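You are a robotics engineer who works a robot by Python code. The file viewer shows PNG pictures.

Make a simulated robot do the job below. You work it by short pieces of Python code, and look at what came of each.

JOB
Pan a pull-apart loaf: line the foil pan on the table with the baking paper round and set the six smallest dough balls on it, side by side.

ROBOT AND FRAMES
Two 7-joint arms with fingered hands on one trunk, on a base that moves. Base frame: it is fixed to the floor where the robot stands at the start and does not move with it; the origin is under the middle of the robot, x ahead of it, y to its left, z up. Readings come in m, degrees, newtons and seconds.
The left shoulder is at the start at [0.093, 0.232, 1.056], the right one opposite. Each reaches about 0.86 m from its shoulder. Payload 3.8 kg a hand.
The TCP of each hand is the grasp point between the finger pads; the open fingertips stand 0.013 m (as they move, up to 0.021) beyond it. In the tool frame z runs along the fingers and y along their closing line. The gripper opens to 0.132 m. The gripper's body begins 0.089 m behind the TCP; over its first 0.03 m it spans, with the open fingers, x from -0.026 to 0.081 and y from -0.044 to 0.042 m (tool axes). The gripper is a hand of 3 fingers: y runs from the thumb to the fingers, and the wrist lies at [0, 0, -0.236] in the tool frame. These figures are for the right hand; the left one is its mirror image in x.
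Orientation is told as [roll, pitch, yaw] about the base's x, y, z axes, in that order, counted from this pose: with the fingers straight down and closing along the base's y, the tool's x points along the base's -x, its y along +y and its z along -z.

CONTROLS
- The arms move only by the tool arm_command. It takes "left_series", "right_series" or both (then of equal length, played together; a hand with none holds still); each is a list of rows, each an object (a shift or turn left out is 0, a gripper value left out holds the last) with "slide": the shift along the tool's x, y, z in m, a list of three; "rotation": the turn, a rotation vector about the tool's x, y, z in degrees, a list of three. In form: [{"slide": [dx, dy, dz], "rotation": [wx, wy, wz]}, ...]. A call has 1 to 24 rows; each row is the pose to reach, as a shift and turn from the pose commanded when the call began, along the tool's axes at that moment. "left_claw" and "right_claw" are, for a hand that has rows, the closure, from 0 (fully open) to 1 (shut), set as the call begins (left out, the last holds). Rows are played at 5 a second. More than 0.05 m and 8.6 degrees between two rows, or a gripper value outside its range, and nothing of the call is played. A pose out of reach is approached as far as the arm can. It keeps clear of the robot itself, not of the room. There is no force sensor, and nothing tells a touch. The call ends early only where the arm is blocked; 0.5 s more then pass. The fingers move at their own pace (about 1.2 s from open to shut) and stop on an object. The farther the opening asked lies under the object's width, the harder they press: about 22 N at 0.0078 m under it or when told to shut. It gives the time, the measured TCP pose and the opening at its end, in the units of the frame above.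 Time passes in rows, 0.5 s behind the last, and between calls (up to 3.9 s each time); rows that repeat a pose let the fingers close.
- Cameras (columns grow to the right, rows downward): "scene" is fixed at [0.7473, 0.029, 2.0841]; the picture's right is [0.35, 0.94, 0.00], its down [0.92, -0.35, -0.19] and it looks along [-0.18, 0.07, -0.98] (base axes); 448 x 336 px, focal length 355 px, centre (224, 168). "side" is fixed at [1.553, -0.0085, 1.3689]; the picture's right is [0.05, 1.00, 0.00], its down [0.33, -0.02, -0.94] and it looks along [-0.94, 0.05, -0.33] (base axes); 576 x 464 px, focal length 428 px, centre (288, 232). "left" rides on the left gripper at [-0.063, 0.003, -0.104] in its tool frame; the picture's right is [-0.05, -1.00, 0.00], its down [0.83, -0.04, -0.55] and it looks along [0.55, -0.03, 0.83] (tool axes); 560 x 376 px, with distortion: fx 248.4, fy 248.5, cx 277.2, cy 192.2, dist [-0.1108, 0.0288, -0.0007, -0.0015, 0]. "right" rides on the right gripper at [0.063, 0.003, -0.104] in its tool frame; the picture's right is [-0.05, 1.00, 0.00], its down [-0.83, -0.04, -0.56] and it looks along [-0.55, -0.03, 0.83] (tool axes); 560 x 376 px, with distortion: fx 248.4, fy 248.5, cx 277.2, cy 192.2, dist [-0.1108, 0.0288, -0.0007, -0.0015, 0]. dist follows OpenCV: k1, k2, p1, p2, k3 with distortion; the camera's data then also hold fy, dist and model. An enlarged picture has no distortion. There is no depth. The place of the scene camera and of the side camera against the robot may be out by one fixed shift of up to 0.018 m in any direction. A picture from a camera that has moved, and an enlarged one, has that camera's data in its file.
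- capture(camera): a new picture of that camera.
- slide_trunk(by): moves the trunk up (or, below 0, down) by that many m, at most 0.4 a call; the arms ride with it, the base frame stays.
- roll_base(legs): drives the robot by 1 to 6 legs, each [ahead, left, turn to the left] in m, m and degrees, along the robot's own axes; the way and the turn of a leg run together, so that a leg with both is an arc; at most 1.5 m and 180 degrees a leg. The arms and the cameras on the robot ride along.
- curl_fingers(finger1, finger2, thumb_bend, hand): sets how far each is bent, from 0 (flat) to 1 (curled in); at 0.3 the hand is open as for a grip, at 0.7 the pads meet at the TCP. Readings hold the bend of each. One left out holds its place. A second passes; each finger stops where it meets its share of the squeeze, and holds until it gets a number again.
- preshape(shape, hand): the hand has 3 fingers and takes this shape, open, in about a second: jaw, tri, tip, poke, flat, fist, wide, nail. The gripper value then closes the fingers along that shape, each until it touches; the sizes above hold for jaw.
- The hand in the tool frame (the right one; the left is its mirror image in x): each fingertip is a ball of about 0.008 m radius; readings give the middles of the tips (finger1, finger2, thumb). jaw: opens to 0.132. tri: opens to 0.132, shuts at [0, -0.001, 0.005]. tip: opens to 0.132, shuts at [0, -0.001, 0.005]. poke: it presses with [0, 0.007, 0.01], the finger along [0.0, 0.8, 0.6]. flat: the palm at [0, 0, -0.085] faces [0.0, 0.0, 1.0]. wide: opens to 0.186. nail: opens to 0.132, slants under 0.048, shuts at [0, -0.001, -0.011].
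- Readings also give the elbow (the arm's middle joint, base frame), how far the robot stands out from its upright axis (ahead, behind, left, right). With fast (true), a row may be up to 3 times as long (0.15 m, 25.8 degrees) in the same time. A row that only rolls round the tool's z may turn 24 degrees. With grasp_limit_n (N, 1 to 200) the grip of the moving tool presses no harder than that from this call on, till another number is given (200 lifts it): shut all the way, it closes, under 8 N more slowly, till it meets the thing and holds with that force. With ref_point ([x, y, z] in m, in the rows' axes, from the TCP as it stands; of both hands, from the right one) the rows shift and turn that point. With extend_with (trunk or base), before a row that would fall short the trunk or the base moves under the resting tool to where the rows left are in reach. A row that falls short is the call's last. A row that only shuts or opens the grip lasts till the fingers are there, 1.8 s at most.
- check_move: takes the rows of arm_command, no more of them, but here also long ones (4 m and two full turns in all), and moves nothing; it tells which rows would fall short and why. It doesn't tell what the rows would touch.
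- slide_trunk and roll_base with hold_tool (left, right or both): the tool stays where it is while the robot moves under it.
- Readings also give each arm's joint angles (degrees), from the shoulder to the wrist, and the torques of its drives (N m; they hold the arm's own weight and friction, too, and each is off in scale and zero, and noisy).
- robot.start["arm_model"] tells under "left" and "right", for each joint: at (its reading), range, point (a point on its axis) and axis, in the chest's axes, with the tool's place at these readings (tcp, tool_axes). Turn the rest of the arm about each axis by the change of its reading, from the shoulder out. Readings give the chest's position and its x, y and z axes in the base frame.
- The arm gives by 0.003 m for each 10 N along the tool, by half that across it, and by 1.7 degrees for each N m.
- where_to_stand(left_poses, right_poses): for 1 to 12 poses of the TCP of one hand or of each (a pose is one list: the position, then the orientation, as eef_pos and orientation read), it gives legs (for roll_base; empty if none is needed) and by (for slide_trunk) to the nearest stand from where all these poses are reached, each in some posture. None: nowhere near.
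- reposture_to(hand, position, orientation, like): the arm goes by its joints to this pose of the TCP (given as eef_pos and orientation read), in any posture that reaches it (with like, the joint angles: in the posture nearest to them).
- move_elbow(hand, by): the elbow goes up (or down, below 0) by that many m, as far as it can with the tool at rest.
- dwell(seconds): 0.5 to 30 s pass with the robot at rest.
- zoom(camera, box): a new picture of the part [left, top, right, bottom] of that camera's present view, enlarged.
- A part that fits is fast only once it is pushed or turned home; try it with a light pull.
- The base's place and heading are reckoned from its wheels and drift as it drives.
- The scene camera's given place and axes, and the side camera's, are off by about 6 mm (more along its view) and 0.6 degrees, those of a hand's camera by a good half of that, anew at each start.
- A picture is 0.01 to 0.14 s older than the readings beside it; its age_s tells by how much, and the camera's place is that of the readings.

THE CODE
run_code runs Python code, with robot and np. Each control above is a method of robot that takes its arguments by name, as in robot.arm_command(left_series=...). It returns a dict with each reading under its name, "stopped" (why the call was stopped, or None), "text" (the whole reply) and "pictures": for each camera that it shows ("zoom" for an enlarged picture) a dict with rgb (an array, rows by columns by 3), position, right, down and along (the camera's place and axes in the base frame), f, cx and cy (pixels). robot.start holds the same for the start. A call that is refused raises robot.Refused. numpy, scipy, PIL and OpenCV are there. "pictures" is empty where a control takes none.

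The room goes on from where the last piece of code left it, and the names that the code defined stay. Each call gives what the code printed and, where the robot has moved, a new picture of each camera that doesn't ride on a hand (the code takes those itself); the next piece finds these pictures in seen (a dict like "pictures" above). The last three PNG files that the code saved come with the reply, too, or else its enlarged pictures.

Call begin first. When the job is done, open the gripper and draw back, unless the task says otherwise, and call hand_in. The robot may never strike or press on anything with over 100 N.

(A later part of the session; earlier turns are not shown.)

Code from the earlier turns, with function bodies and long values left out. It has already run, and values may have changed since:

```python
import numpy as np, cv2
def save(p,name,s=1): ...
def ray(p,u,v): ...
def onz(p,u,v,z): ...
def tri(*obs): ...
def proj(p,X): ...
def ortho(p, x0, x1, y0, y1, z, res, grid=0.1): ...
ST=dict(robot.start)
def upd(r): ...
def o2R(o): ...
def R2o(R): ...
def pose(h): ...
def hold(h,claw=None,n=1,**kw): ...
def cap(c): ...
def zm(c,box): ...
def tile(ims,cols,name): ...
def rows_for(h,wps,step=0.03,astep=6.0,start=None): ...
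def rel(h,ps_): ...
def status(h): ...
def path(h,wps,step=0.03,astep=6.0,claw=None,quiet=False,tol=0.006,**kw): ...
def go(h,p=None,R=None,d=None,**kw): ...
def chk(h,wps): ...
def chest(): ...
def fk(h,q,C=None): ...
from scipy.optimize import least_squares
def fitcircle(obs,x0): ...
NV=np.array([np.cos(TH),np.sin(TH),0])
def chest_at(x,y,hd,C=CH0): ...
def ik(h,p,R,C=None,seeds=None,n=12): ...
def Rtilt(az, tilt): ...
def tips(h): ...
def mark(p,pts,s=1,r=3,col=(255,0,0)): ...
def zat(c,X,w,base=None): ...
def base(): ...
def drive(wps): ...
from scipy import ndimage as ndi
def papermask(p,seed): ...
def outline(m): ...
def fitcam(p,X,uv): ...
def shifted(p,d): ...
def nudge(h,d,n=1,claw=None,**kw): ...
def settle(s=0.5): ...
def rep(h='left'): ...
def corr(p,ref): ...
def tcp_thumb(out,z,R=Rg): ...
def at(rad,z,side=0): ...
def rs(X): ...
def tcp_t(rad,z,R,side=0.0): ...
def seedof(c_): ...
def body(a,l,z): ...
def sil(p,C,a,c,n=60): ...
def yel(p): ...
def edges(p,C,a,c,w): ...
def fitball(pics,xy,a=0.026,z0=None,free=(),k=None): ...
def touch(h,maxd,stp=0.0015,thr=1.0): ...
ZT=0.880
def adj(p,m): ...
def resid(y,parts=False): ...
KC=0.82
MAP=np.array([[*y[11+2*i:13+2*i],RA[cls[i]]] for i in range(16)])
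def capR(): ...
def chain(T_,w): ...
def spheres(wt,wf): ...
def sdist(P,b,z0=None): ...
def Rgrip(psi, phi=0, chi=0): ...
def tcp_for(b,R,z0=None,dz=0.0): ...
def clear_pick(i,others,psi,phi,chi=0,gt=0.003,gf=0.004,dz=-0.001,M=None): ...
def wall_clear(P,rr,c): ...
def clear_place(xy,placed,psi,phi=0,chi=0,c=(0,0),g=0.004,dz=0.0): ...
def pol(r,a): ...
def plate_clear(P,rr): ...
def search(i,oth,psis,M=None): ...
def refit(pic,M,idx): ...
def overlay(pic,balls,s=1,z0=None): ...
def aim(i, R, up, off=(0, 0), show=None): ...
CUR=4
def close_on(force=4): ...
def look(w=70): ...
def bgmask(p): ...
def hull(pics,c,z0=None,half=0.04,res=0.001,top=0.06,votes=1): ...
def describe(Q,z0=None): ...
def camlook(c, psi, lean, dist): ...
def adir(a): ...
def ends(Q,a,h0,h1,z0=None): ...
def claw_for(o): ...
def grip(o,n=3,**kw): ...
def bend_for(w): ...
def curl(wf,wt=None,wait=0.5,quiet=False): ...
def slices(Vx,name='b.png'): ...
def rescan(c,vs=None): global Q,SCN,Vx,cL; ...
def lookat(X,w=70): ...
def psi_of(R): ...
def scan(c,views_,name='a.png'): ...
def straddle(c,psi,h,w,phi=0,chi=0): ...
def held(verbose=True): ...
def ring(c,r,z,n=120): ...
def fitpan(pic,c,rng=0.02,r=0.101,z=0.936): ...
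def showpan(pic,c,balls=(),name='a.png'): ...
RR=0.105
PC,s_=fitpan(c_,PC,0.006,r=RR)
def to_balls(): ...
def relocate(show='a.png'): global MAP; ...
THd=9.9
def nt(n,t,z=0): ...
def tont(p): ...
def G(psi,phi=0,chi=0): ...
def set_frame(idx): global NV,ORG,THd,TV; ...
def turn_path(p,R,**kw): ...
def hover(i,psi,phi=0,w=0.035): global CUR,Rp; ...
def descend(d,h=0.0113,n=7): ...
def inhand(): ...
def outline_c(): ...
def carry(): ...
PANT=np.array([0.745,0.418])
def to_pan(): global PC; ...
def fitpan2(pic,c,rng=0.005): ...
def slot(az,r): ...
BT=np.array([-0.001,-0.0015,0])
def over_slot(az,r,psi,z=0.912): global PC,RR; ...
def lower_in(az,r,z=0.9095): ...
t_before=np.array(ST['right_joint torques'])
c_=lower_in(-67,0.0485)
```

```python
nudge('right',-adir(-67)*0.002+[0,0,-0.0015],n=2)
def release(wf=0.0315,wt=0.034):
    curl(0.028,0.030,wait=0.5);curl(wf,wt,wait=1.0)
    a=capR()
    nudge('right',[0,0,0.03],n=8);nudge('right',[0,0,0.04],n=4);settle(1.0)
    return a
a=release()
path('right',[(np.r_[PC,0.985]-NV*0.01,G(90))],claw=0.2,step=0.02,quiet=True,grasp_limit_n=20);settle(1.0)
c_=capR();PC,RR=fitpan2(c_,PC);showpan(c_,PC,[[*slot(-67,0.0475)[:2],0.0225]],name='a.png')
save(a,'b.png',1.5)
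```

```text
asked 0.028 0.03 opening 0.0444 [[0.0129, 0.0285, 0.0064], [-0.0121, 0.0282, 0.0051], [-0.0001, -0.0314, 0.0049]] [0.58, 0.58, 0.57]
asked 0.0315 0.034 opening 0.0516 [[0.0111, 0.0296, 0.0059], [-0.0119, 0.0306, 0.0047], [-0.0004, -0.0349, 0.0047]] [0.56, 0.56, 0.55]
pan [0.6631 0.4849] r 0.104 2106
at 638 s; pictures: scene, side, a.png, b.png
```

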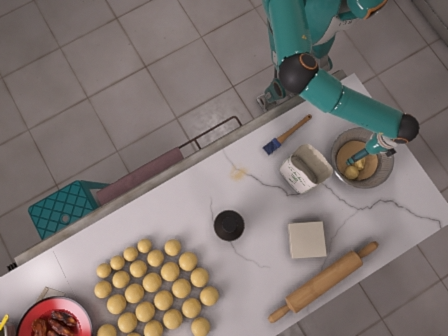

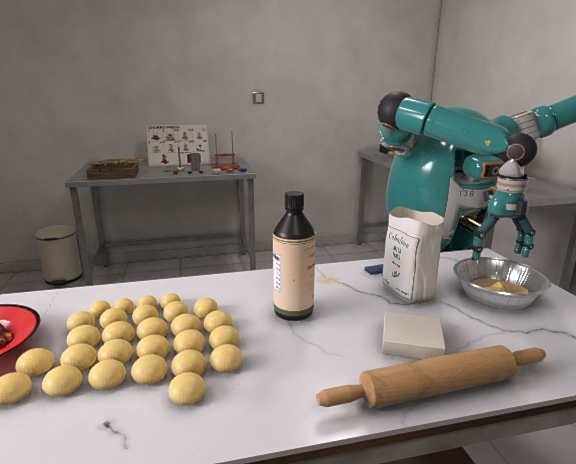

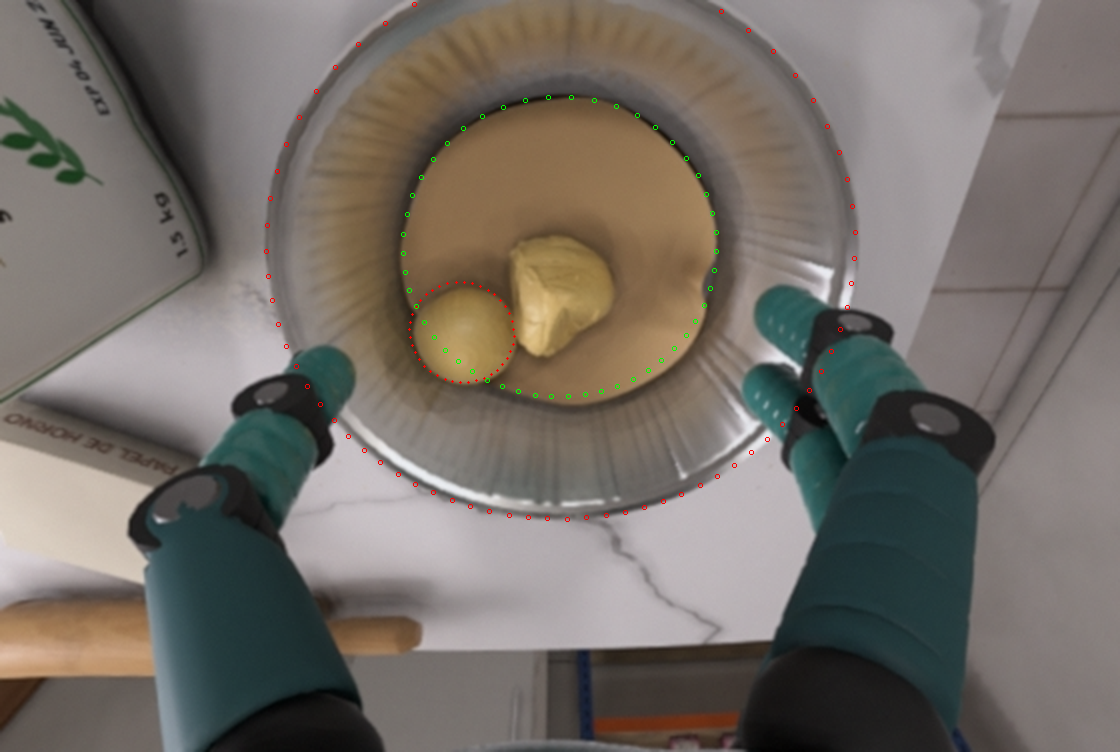

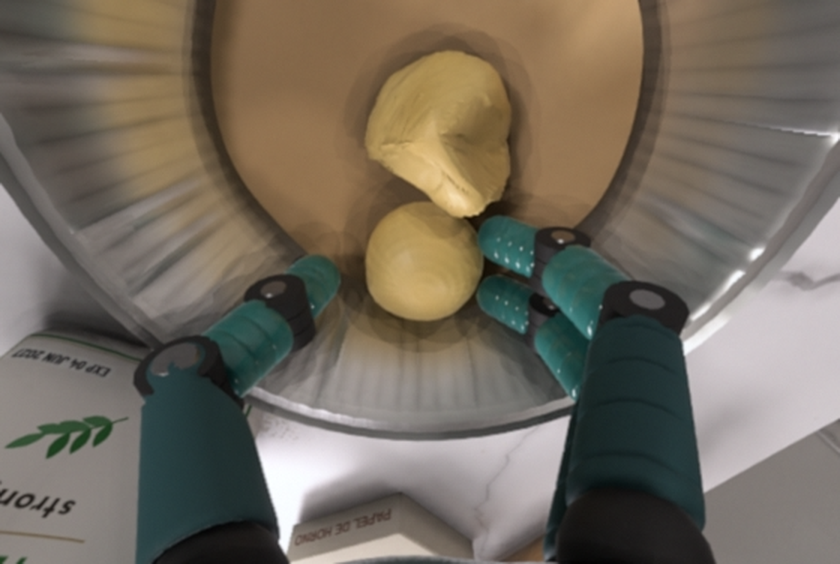

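```python
LEFT=[0,1,2,3]
def to_balls():
    path('right',[(body(0.405,-0.10,1.0),Rgrip(90+base()[2]))],step=0.03,quiet=True)
    hd=THd if abs(base()[2]-THd)>2.5 else None
    drive([(0.135,0.58,hd),(0.14,-0.20,None)])
def relocate(show='a.png'):
    global MAP
    path('right',[(nt(0.655,-0.43,1.07),G(90))],claw=0.0,quiet=True,grasp_limit_n=20);settle(0.7)
    pic=capR();Y=yel(pic);idx=LEFT+list(range(6,16));C=MAP[idx,:2].mean(0);M_=MAP.copy()
    def tf(dx,dy,a):
        Rz=np.array([[np.cos(a),-np.sin(a)],[np.sin(a),np.cos(a)]]);M=M_.copy();M[:,:2]=(M[:,:2]-C)@Rz.T+C+[dx,dy];return M
    B=(Y>35).astype(float);D=ndi.distance_transform_edt(B);best=None
    for dx in np.arange(-0.03,0.0301,0.003):
        for dy in np.arange(-0.03,0.0301,0.003):
            for a in np.radians([-2,0,2]):
                M=tf(dx,dy,a)[idx];uv=proj(pic,np.c_[M[:,:2],ZT+M[:,2]*KC]);sc_=ndi.map_coordinates(D,[uv[:,1],uv[:,0]],order=1).sum()
                if best is None or sc_>best[0]:best=(sc_,dx,dy,a)
    M=tf(*best[1:]);f=refit(pic,M,idx);ks=[j for j in f if f[j][1]>=30]
    s=least_squares(lambda x:np.concatenate([tf(*x)[j,:2]-f[j][0] for j in ks]),best[1:],loss='soft_l1',f_scale=0.001)
    MAP=tf(*s.x);print('map shift',s.x[:2].round(4),'turn',np.degrees(s.x[2]).round(2),'resid mm',{j:round(float(np.linalg.norm(MAP[j,:2]-f[j][0]))*1000,1) for j in ks})
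    overlay(pic,MAP[idx],2).save(show);set_frame(list(range(6,16)));return pic
to_balls();pic=relocate('b.png')
def search(i,oth,psis,phis=(0,3,6,9)):
    res=[(round(float(clear_pick(i,oth,psi+THd,phi,gt=0.0025,gf=0.004))*1000-abs(phi)*0.03,1),psi,phi) for psi in psis for phi in phis];res.sort(reverse=True);return res
res=search(0,[j for j in LEFT if j!=0]+list(range(6,16)),range(110,170,2));print(res[:6])
```

```text
base [ 0.1219 -0.1795  6.5   ] [ 0.145 -0.202] t 647.8
map shift [-0.0048 -0.0185] turn -1.6 resid mm {0: 0.6, 1: 0.2, 2: 0.2, 3: 0.8, 6: 0.7, 7: 0.5, 8: 0.1, 9: 0.3, 10: 0.9, 12: 0.5, 13: 0.5, 14: 0.3, 15: 0.8}
frame [-0.04   0.007  0.   ] 4.5 base true [ 0.146 -0.199] heading 2.0
[(3.8, 146, 6), (3.4, 144, 6), (3.1, 142, 6), (2.9, 140, 6), (2.9, 132, 6), (2.8, 138, 6)]
at 650 s; pictures: scene, side, b.png
```

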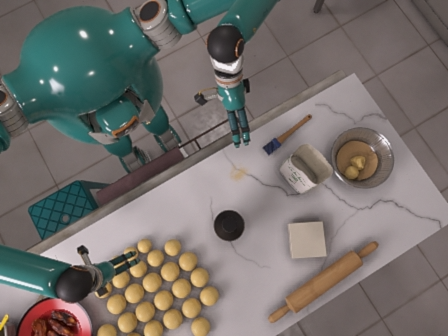

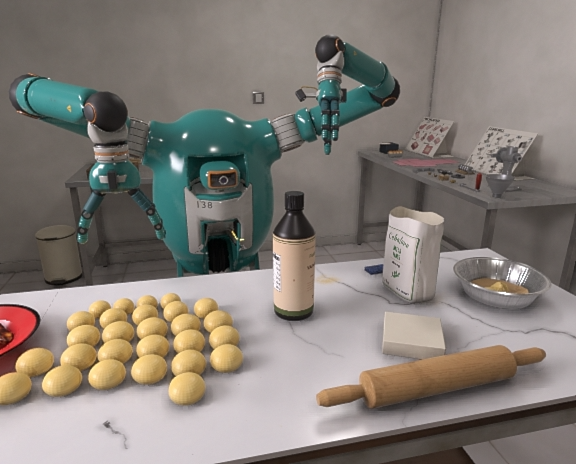

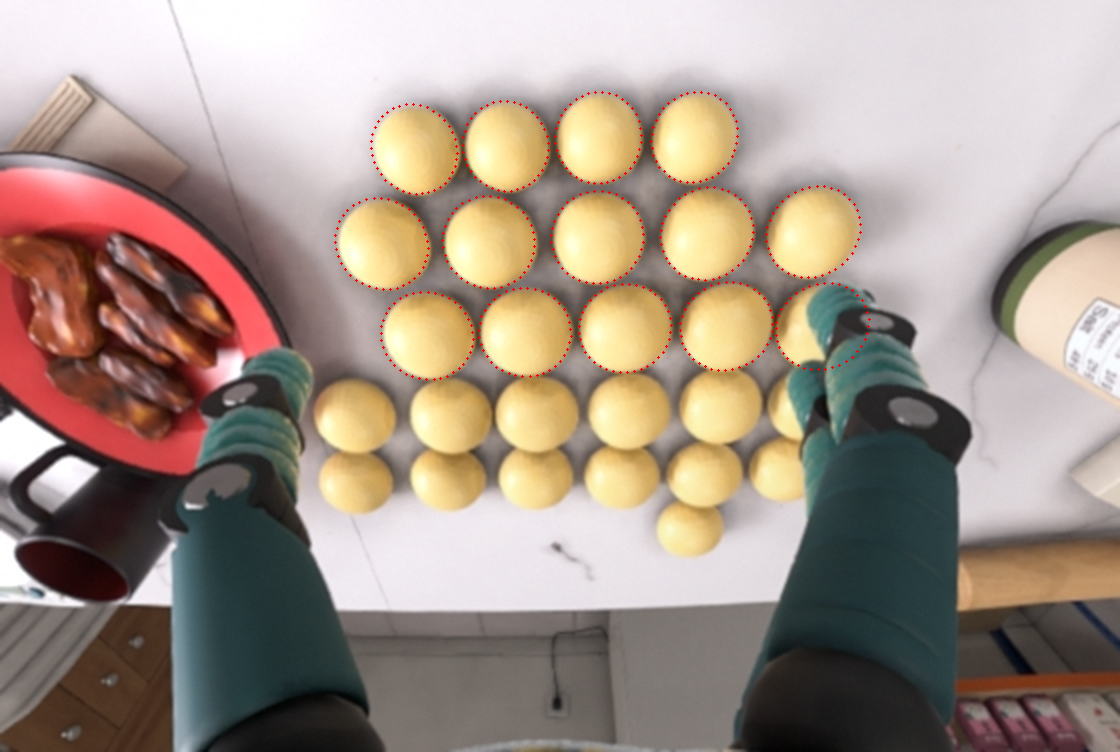

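```python
def cur_clear(shift,oth):
    p,R=pose('right');ft=np.array(ST['right_fingertips']);S=spheres(-ft[2,1],ft[:2,1].mean())
    P=np.concatenate([p+shift+S[:,:3]@R.T-R[:,2]*u for u in (0,0.005,0.01,0.016,0.024)]);rr=np.tile(S[:,3],5)
    return {j:round(float((sdist(P,MAP[j])-rr).min())*1000,1) for j in oth if np.hypot(*(MAP[j,:2]-MAP[CUR,:2]))<0.085}
d=hover(0,143,6,w=0.0325)
pic=capR();near=[j for j in LEFT+list(range(6,11)) if np.hypot(*(MAP[j,:2]-MAP[CUR,:2]))<0.085]
f=refit(pic,MAP,near);print({j:((f[j][0]-MAP[j,:2]).round(4).tolist(),f[j][1]) for j in f})
p,R=pose('right');print(cur_clear(d+R[:,2]*0.030,near),ST['right_fingertips'])
overlay(pic,MAP[near],2).save('a.png')
```

```text
ball 0 moved by [-0.0036  0.    ] 56 0.00057
ball 0 moved by [-0.0003  0.0003] 54 0.00079
left over [-0.0016  0.0005  0.0008]
{0: ([-0.0, 0.0], 54), 1: ([-0.004, 0.0014], 56), 7: ([-0.0051, -0.0012], 26), 8: ([-0.0055, 0.0017], 47)}
{0: 2.5, 1: 8.2, 7: 7.7, 8: 6.0} [[0.0123, 0.0323, 0.0054], [-0.012, 0.0323, 0.0061], [0.0, -0.0321, 0.0037]]
at 656 s; pictures: scene, side, a.png
```

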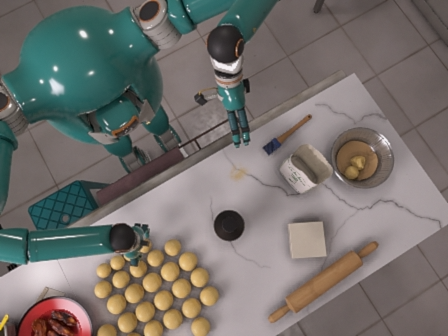

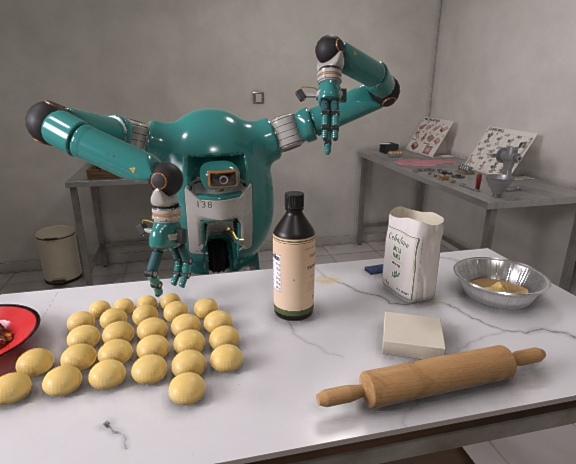

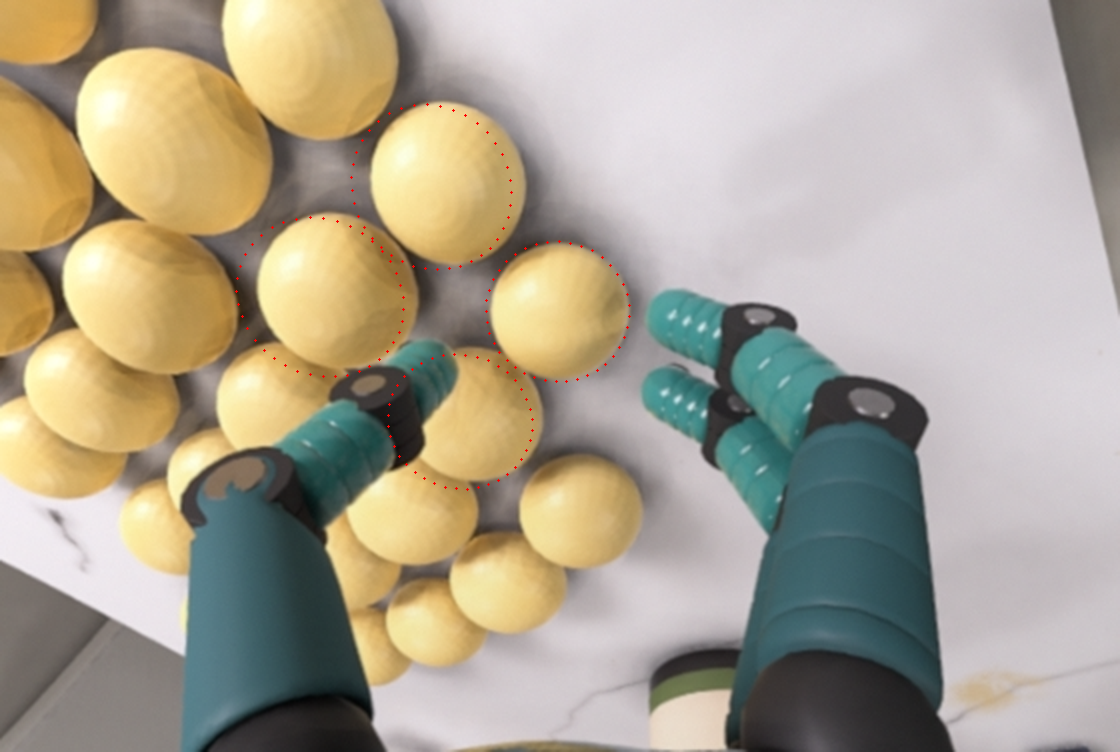

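```python
for j in f: MAP[j,:2]=f[j][0]
for j in range(16):
    if j not in f and j!=0: MAP[j,:2]+=[-0.0045,0.0005]
print(cur_clear(d+R[:,2]*0.033,near))
def aim(i,R,up,off=(0,0),show=None):
    settle(0.5);pic=capR();f=refit(pic,MAP,[i])
    if i not in f: raise RuntimeError('ball not found')
    xy,n,e=f[i];dl=xy-MAP[i,:2];print('ball',i,'moved by',dl.round(4),n,round(e,5));MAP[:,:2]+=dl
    p,Rm=pose('right');tg=tcp_for(MAP[i],Rm,dz=-0.001)-Rm[:,2]*up+Rm@np.array([off[0],off[1],0])
    if show: overlay(pic,MAP[[j for j in LEFT+list(range(6,11))]],2).save(show)
    return tg-p
bt=descend(d,h=0.012)
c_=capR();save(c_,'a.png',2);tile(list(look()),2,'b.png')
```

```text
{0: 2.6, 1: 9.3, 7: 3.6, 8: -0.1}
tips h [0.0116 0.0108 0.0198] ball in tool [ 0.0013 -0.0012  0.0019] [15.82, 4.34, 5.62, -0.58, 0.13, -0.07, -0.04]
at 660 s; pictures: scene, side, a.png, b.png
```

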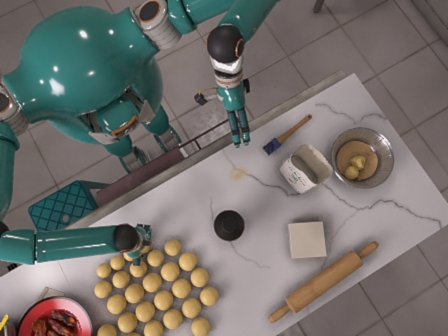

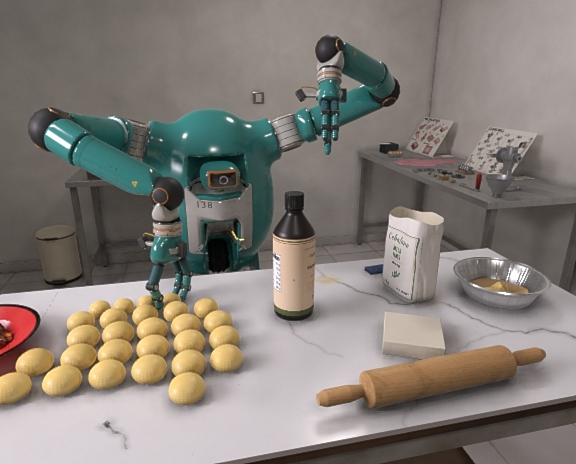

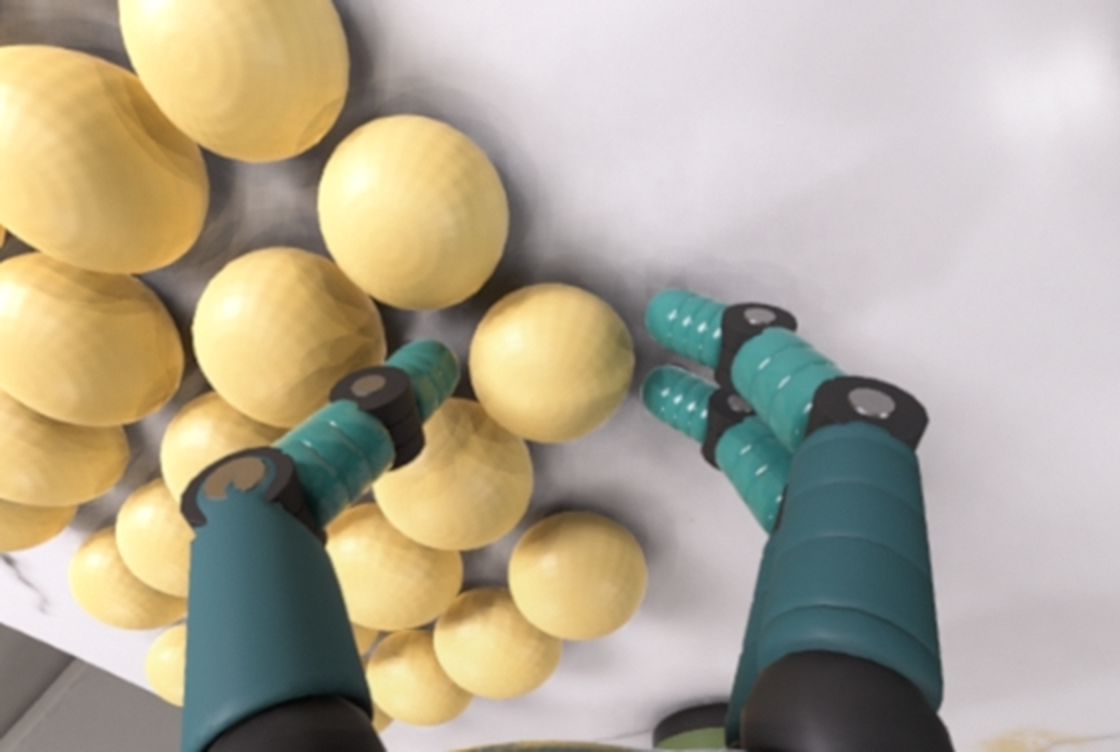

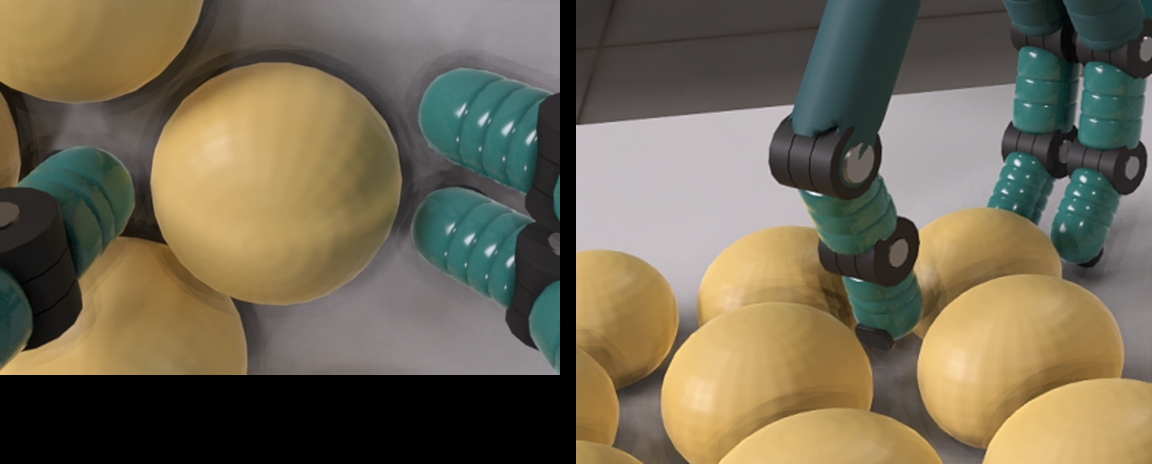

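```python
def draw_out(bt,az,dist):
    hold('right',None,n=1,grasp_limit_n=5)
    curl(0.0268+bt[1]-0.002,0.031-bt[1]-0.003,wait=1.5)
    nudge('right',[0,0,0.004],n=3);nudge('right',adir(az)*dist,n=12);settle();a=capR()
    nudge('right',[0,0,-0.003],n=2)
    curl(0.030,0.033,wait=0.5);curl(0.035,0.036,wait=1.0)
    p,R=pose('right');MAP[CUR,:2]=(p+R@[0,0,0.003])[:2]
    pic=capR();f=refit(pic,MAP,[CUR]);print('ball',(f[CUR][0]-MAP[CUR,:2]).round(4),f[CUR][1:]);MAP[CUR,:2]=f[CUR][0]
    tile([a,overlay(pic,[MAP[CUR]])],2,'a.png')
draw_out(bt,160,0.065)
```

```text
asked 0.023634363351630515 0.02916563664836949 opening 0.0415 [[0.0119, 0.0254, 0.005], [-0.012, 0.0251, 0.0066], [-0.001, -0.0309, 0.0038]] [0.6, 0.59, 0.57]
asked 0.03 0.033 opening 0.0486 [[0.0112, 0.0289, 0.0061], [-0.0121, 0.0285, 0.0062], [-0.0002, -0.0325, 0.0035]] [0.57, 0.57, 0.55]
asked 0.035 0.036 opening 0.057 [[0.0117, 0.0345, 0.0048], [-0.0118, 0.0335, 0.0066], [-0.0005, -0.0363, 0.0037]] [0.54, 0.54, 0.53]
Traceback (most recent call last):
  File "code114", line 11, in <module>
    draw_out(bt,160,0.065)
    ~~~~~~~~^^^^^^^^^^^^^^
  File "code114", line 9, in draw_out
    pic=capR();f=refit(pic,MAP,[CUR]);print('ball',(f[CUR][0]-MAP[CUR,:2]).round(4),f[CUR][1:]);MAP[CUR,:2]=f[CUR][0]
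                                                    ~^^^^^
KeyError: 0
at 671 s; pictures: scene, side
```

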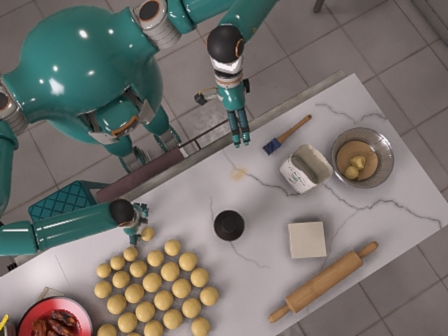

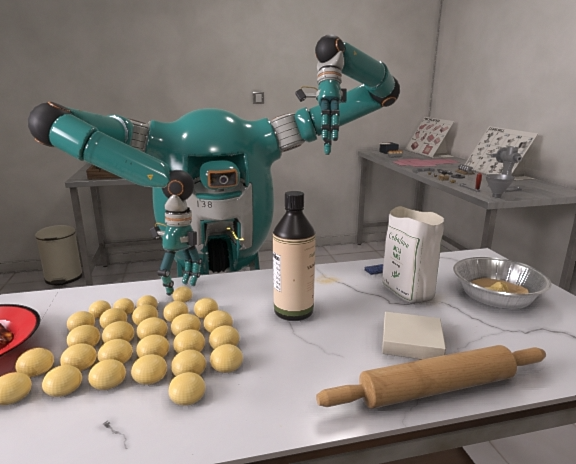

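```python
pic=capR();overlay(pic,MAP[[1,2,3,6,7,8]],2).save('a.png')
tile([zat('scene',[0.66,-0.22,0.9],90),zat('side',[0.66,-0.22,0.9],110)],2,'b.png');rep('right')
```

```text
[0.5481, -0.2634, 0.9016] [-5.8, 0.1, 57.6] tipz [0.8934 0.8916 0.9016] [[0.0117, 0.0345, 0.0048], [-0.0118, 0.0335, 0.0066], [-0.0005, -0.0363, 0.0037]] [14.6, 3.52, 5.36, -0.52, 0.1, -0.08, -0.06]
at 671 s; pictures: a.png, b.png
```

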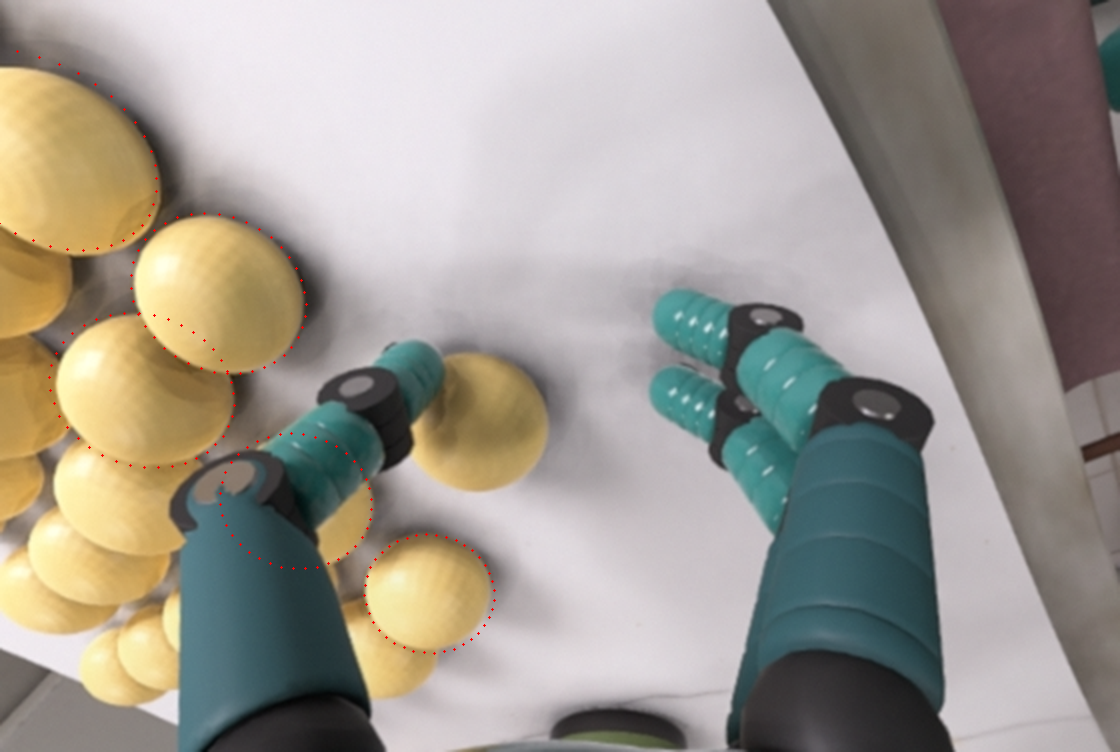

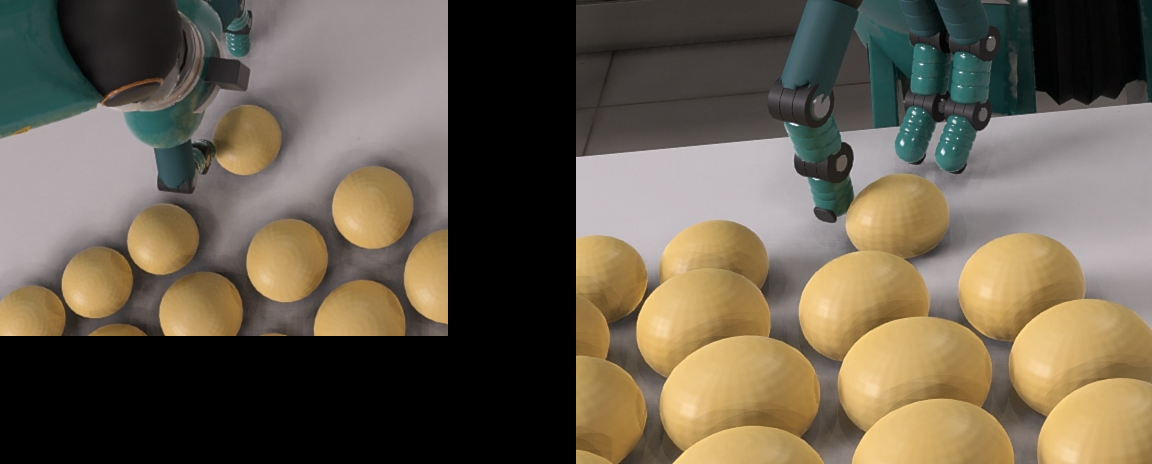

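```python
P=onz(pic,478/2,421/2,ZT+0.0184);MAP[0,:2]=P[:2];f=refit(pic,MAP,[0]);MAP[0,:2]=f[0][0];print(tont(MAP[0]))
p,R=pose('right');nudge('right',R@[0.005,0,0]+[0,0,0.002],n=2);nudge('right',[0,0,0.06],n=6)
print(search(0,[1,2,3]+list(range(6,16)),range(60,150,10),(0,))[:9])
d=hover(0,100,0,w=0.036)
bt=descend(d,h=0.0108)
tile(list(look()),2,'b.png')
```

```text
[ 0.601 -0.315]
[(7.6, 140, 0), (7.6, 130, 0), (7.6, 120, 0), (7.6, 110, 0), (7.6, 100, 0), (7.6, 90, 0), (7.6, 80, 0), (7.6, 70, 0), (7.6, 60, 0)]
ball 0 moved by [-0.0014  0.0014] 60 0.00049
ball 0 moved by [-0.0003  0.0003] 60 0.00049
left over [ 0.001   0.0024 -0.0001]
tips h [0.0122 0.0113 0.014 ] ball in tool [ 0.0024  0.0023 -0.0008] [15.51, 3.73, 5.61, -0.8, 0.19, 0.0, -0.04]
at 682 s; pictures: scene, side, a.png, b.png
```

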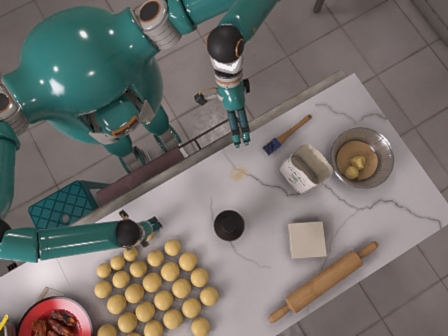

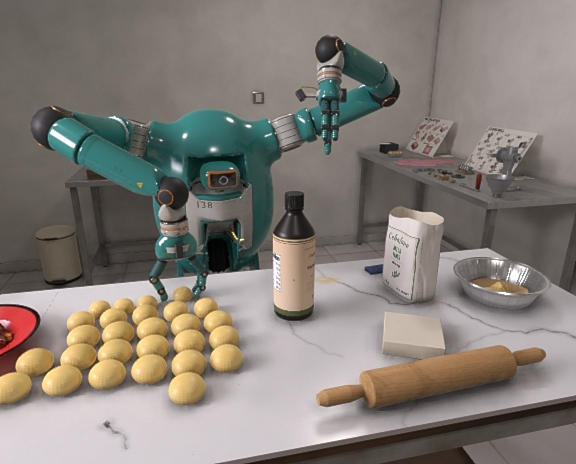

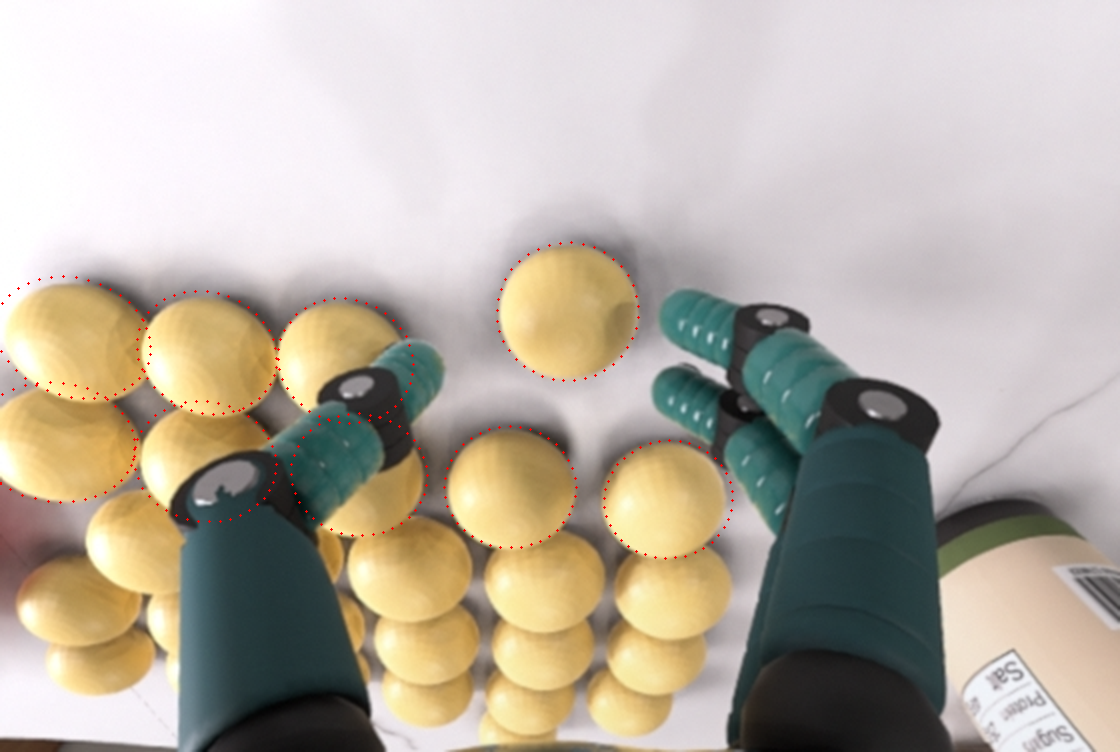

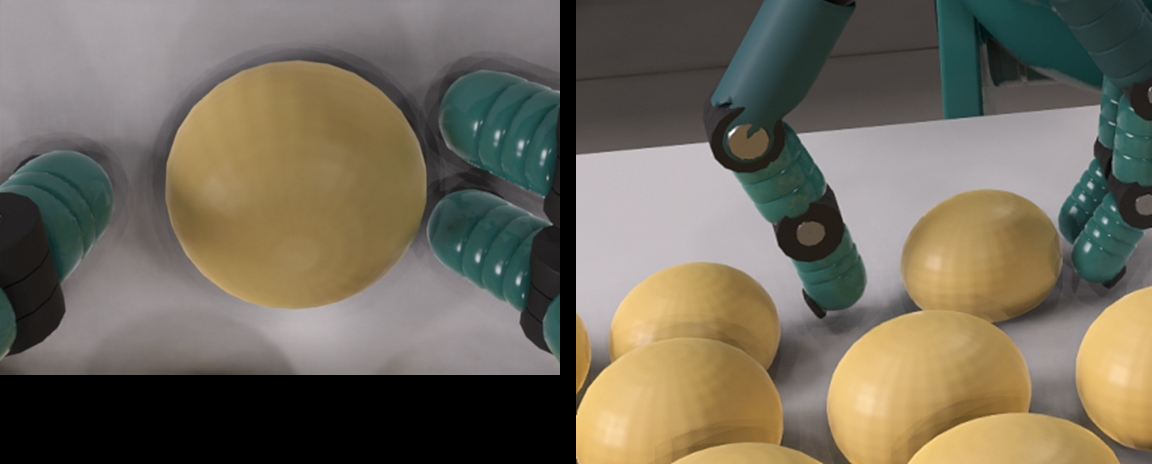

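```python
def level_and_close(bt,wf=0.0243,wt=0.0255,h=0.0108):
    p,R=pose('right');th=tips('right')[:,2]-ZT;ang=np.degrees((th[2]-th[:2].mean())/0.07);ang=float(np.clip(ang,-8,8))
    sl=np.array([bt[0],bt[1]-0.0003,th.mean()-h if 0 else (th[2]+th[:2].mean())/2-h])
    upd(robot.arm_command(right_series=[{'slide':(sl*f).tolist(),'rotation':[-ang*f,0,0]} for f in (0.33,0.67,1)],grasp_limit_n=5));settle()
    print('tips h',(tips('right')[:,2]-ZT).round(4),ST['right_joint torques'])
    curl(0.0285,0.031,wait=0.5);curl(wf,wt,wait=1.5)
    ims=list(look())
    nudge('right',[0,0,0.012],n=6);settle(1.5);ims+=list(look());inhand();tile(ims,2,'a.png')
level_and_close(bt)
```

```text
tips h [0.0108 0.0099 0.0106] [15.23, 3.2, 4.99, -0.59, 0.28, -0.08, -0.02]
asked 0.0285 0.031 opening 0.0483 [[0.0123, 0.0289, 0.0045], [-0.013, 0.0307, 0.0065], [-0.0003, -0.0332, 0.0046]] [0.57, 0.56, 0.56]
asked 0.0243 0.0255 opening 0.0391 [[0.0117, 0.0248, 0.0048], [-0.012, 0.0264, 0.0064], [0.0005, -0.0282, 0.0046]] [0.59, 0.59, 0.59]
ball in tool [-0.0013 -0.0021  0.0034] 54 0.00056 tips [0.0248, 0.0251, -0.027]
at 691 s; pictures: scene, side, a.png
```

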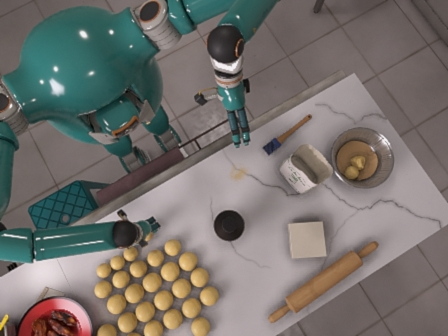

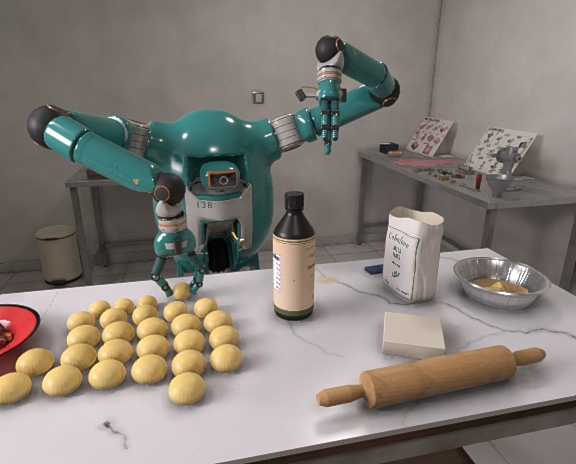

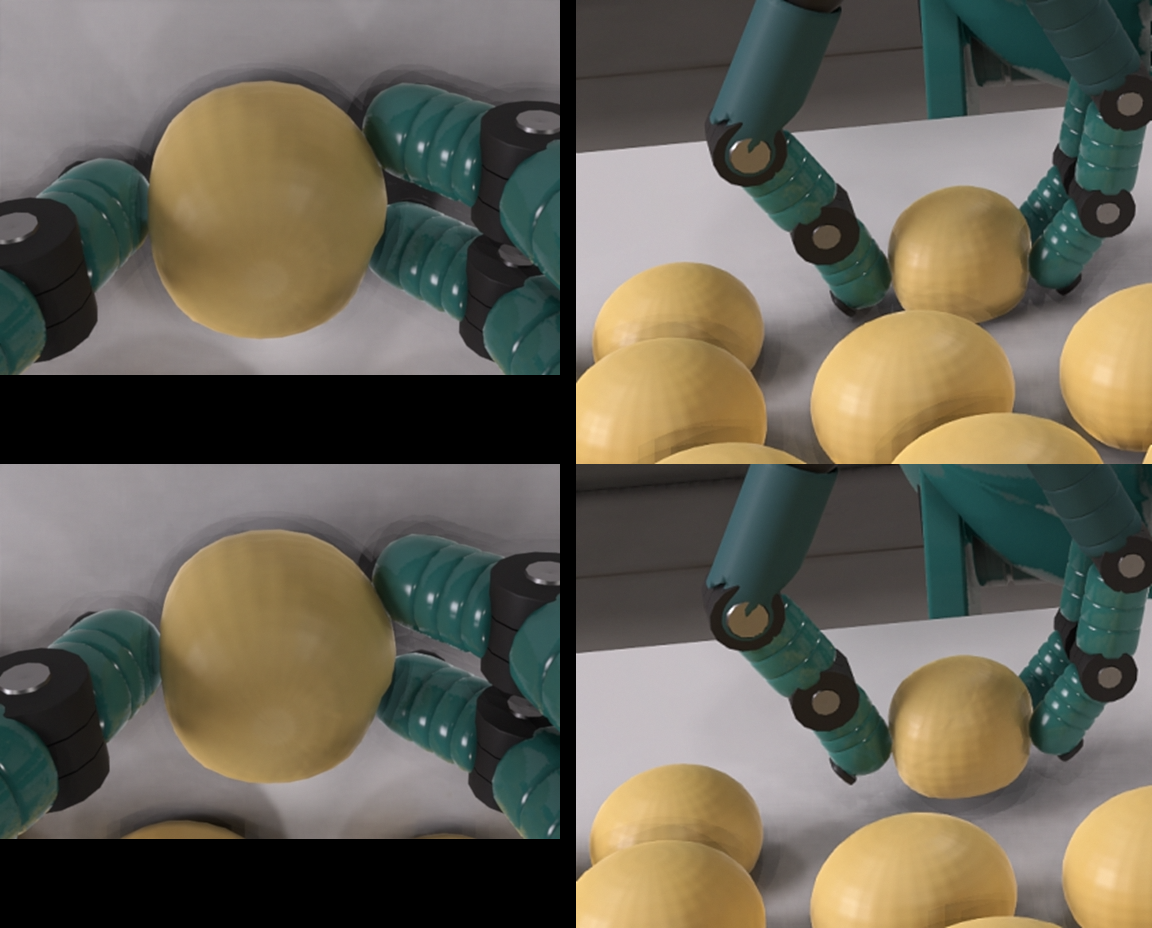

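```python
nudge('right',[0,0,0.025],n=6)
c_=carry();PANT=np.array([0.75,0.41]);c_=to_pan();showpan(c_,PC)
```

```text
area 67759 cm 266.1 204.3 rows 52 357 cols 133 411
ball in tool [-0.0005 -0.0043  0.0012] 50 0.00038 tips [0.0248, 0.0251, -0.027]
base [0.0832 0.1954 6.8   ] [0.137 0.178] t 699.2
area 68652 cm 264.6 202.4 rows 50 355 cols 129 411
ball in tool [-0.0026 -0.0027  0.0023] 53 0.00053 tips [0.0248, 0.0251, -0.027]
hand [0.549 0.037]
base [0.0591 0.6179 5.3   ] [0.146 0.601] t 703.4
base [0.1124 0.6422 5.2   ] [0.201 0.621] t 707.0
ball in tool [-0.007  -0.0029  0.0121] 45 0.00039 tips [0.0248, 0.0251, -0.027]
ball in tool [-0.0096 -0.0037  0.0104] 39 0.00067 tips [0.0248, 0.0251, -0.027]
pan [0.6709 0.4684] [0.745 0.404] 1543
at 711 s; pictures: scene, side, a.png
```

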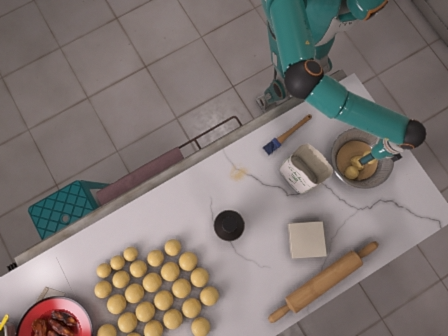

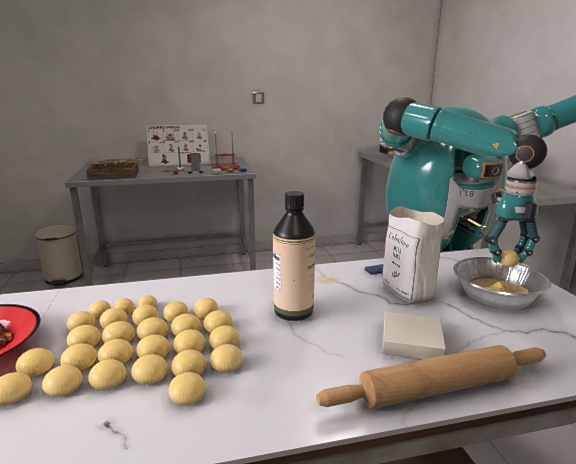

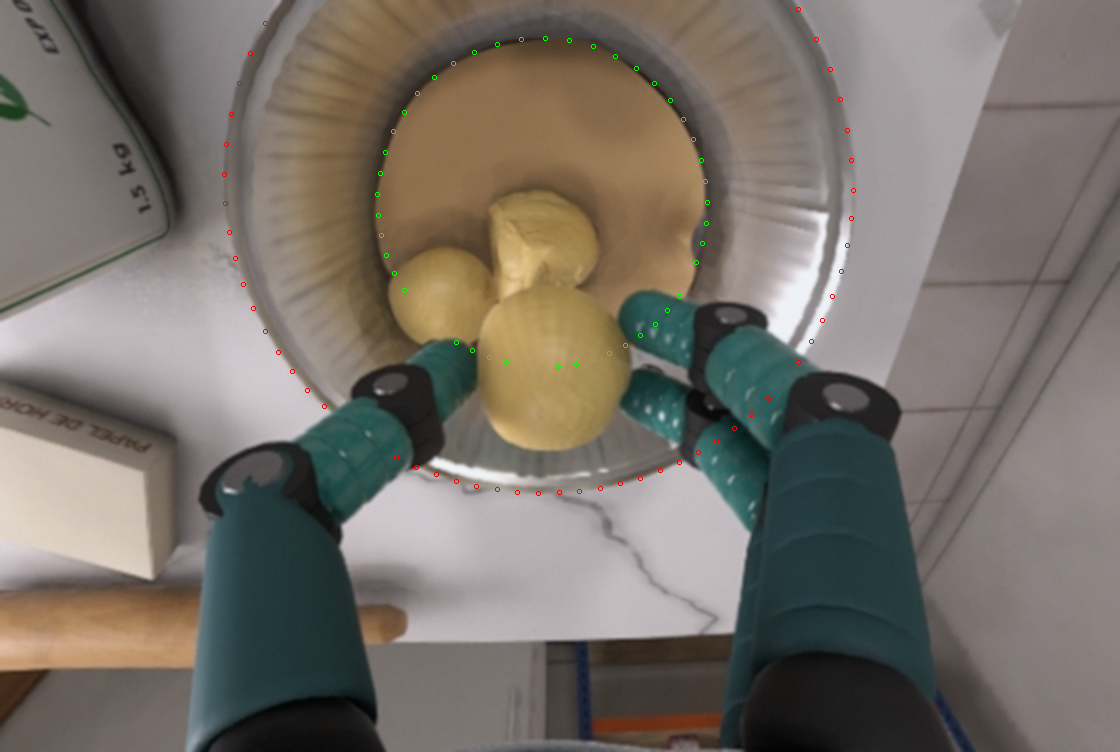

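```python
BT=np.array([-0.001,-0.002,0])
c_=over_slot(3,0.049,102)
```

```text
pan [0.6709 0.4704] r 0.1025 1175
pan [0.6734 0.4679] r 0.1025 1316
at 715 s; pictures: scene, side, a.png
```

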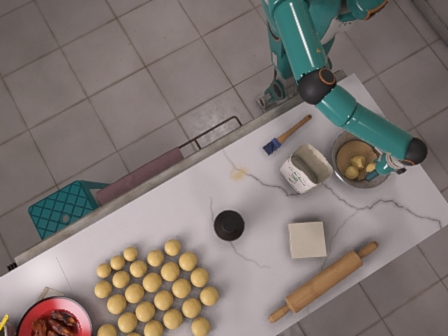

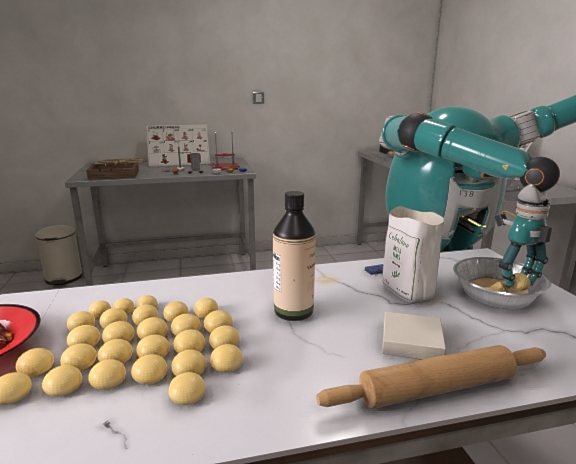

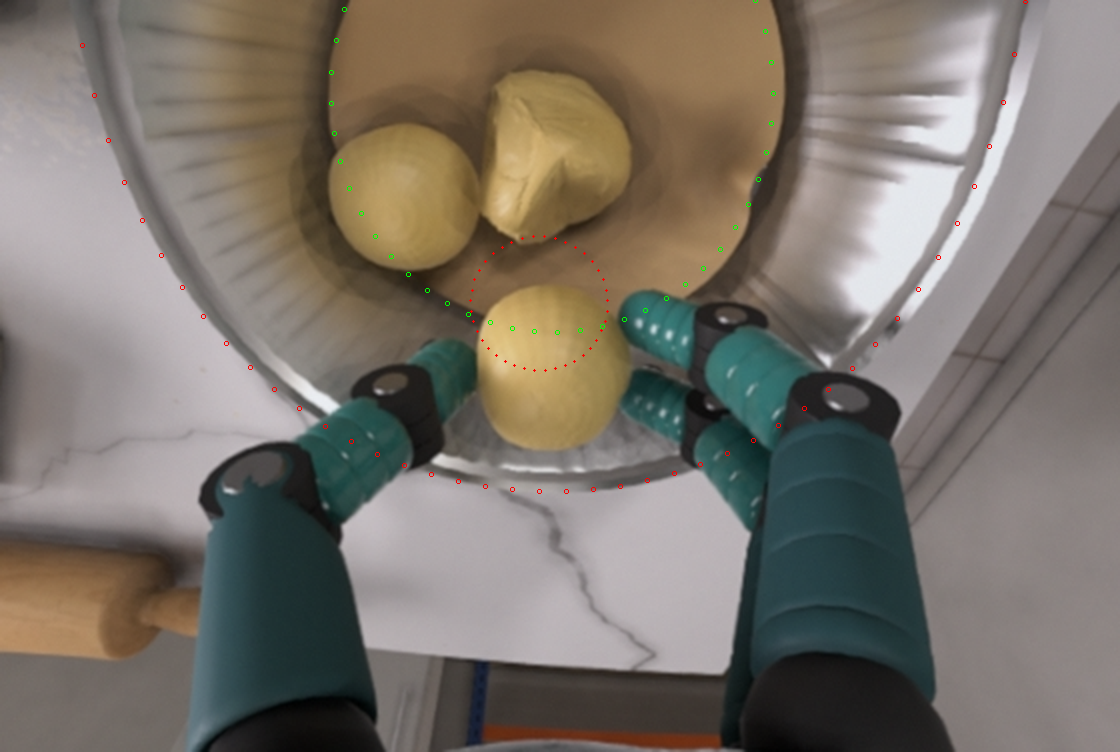

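```python
t_before=np.array(ST['right_joint torques'])
c_=lower_in(3,0.0485,z=0.907);print(np.array(ST['right_joint torques'])-t_before)
tile([zat('scene',[0.665,0.544,0.90],75),zat('side',[0.665,0.544,0.92],110)],2,'c.png')
```

```text
[0.7195, 0.4769, 0.9092] [0.0, -0.1, 16.3] tipz [0.9044 0.9032 0.9054] [[0.0117, 0.0248, 0.0048], [-0.0118, 0.0251, 0.006], [-0.0011, -0.027, 0.0038]] [18.41, 5.03, 4.85, -1.58, 0.15, 0.04, -0.04]
[-0.31 -0.37 -0.1  -0.09 -0.08  0.05  0.02]
at 718 s; pictures: scene, side, b.png, c.png
```

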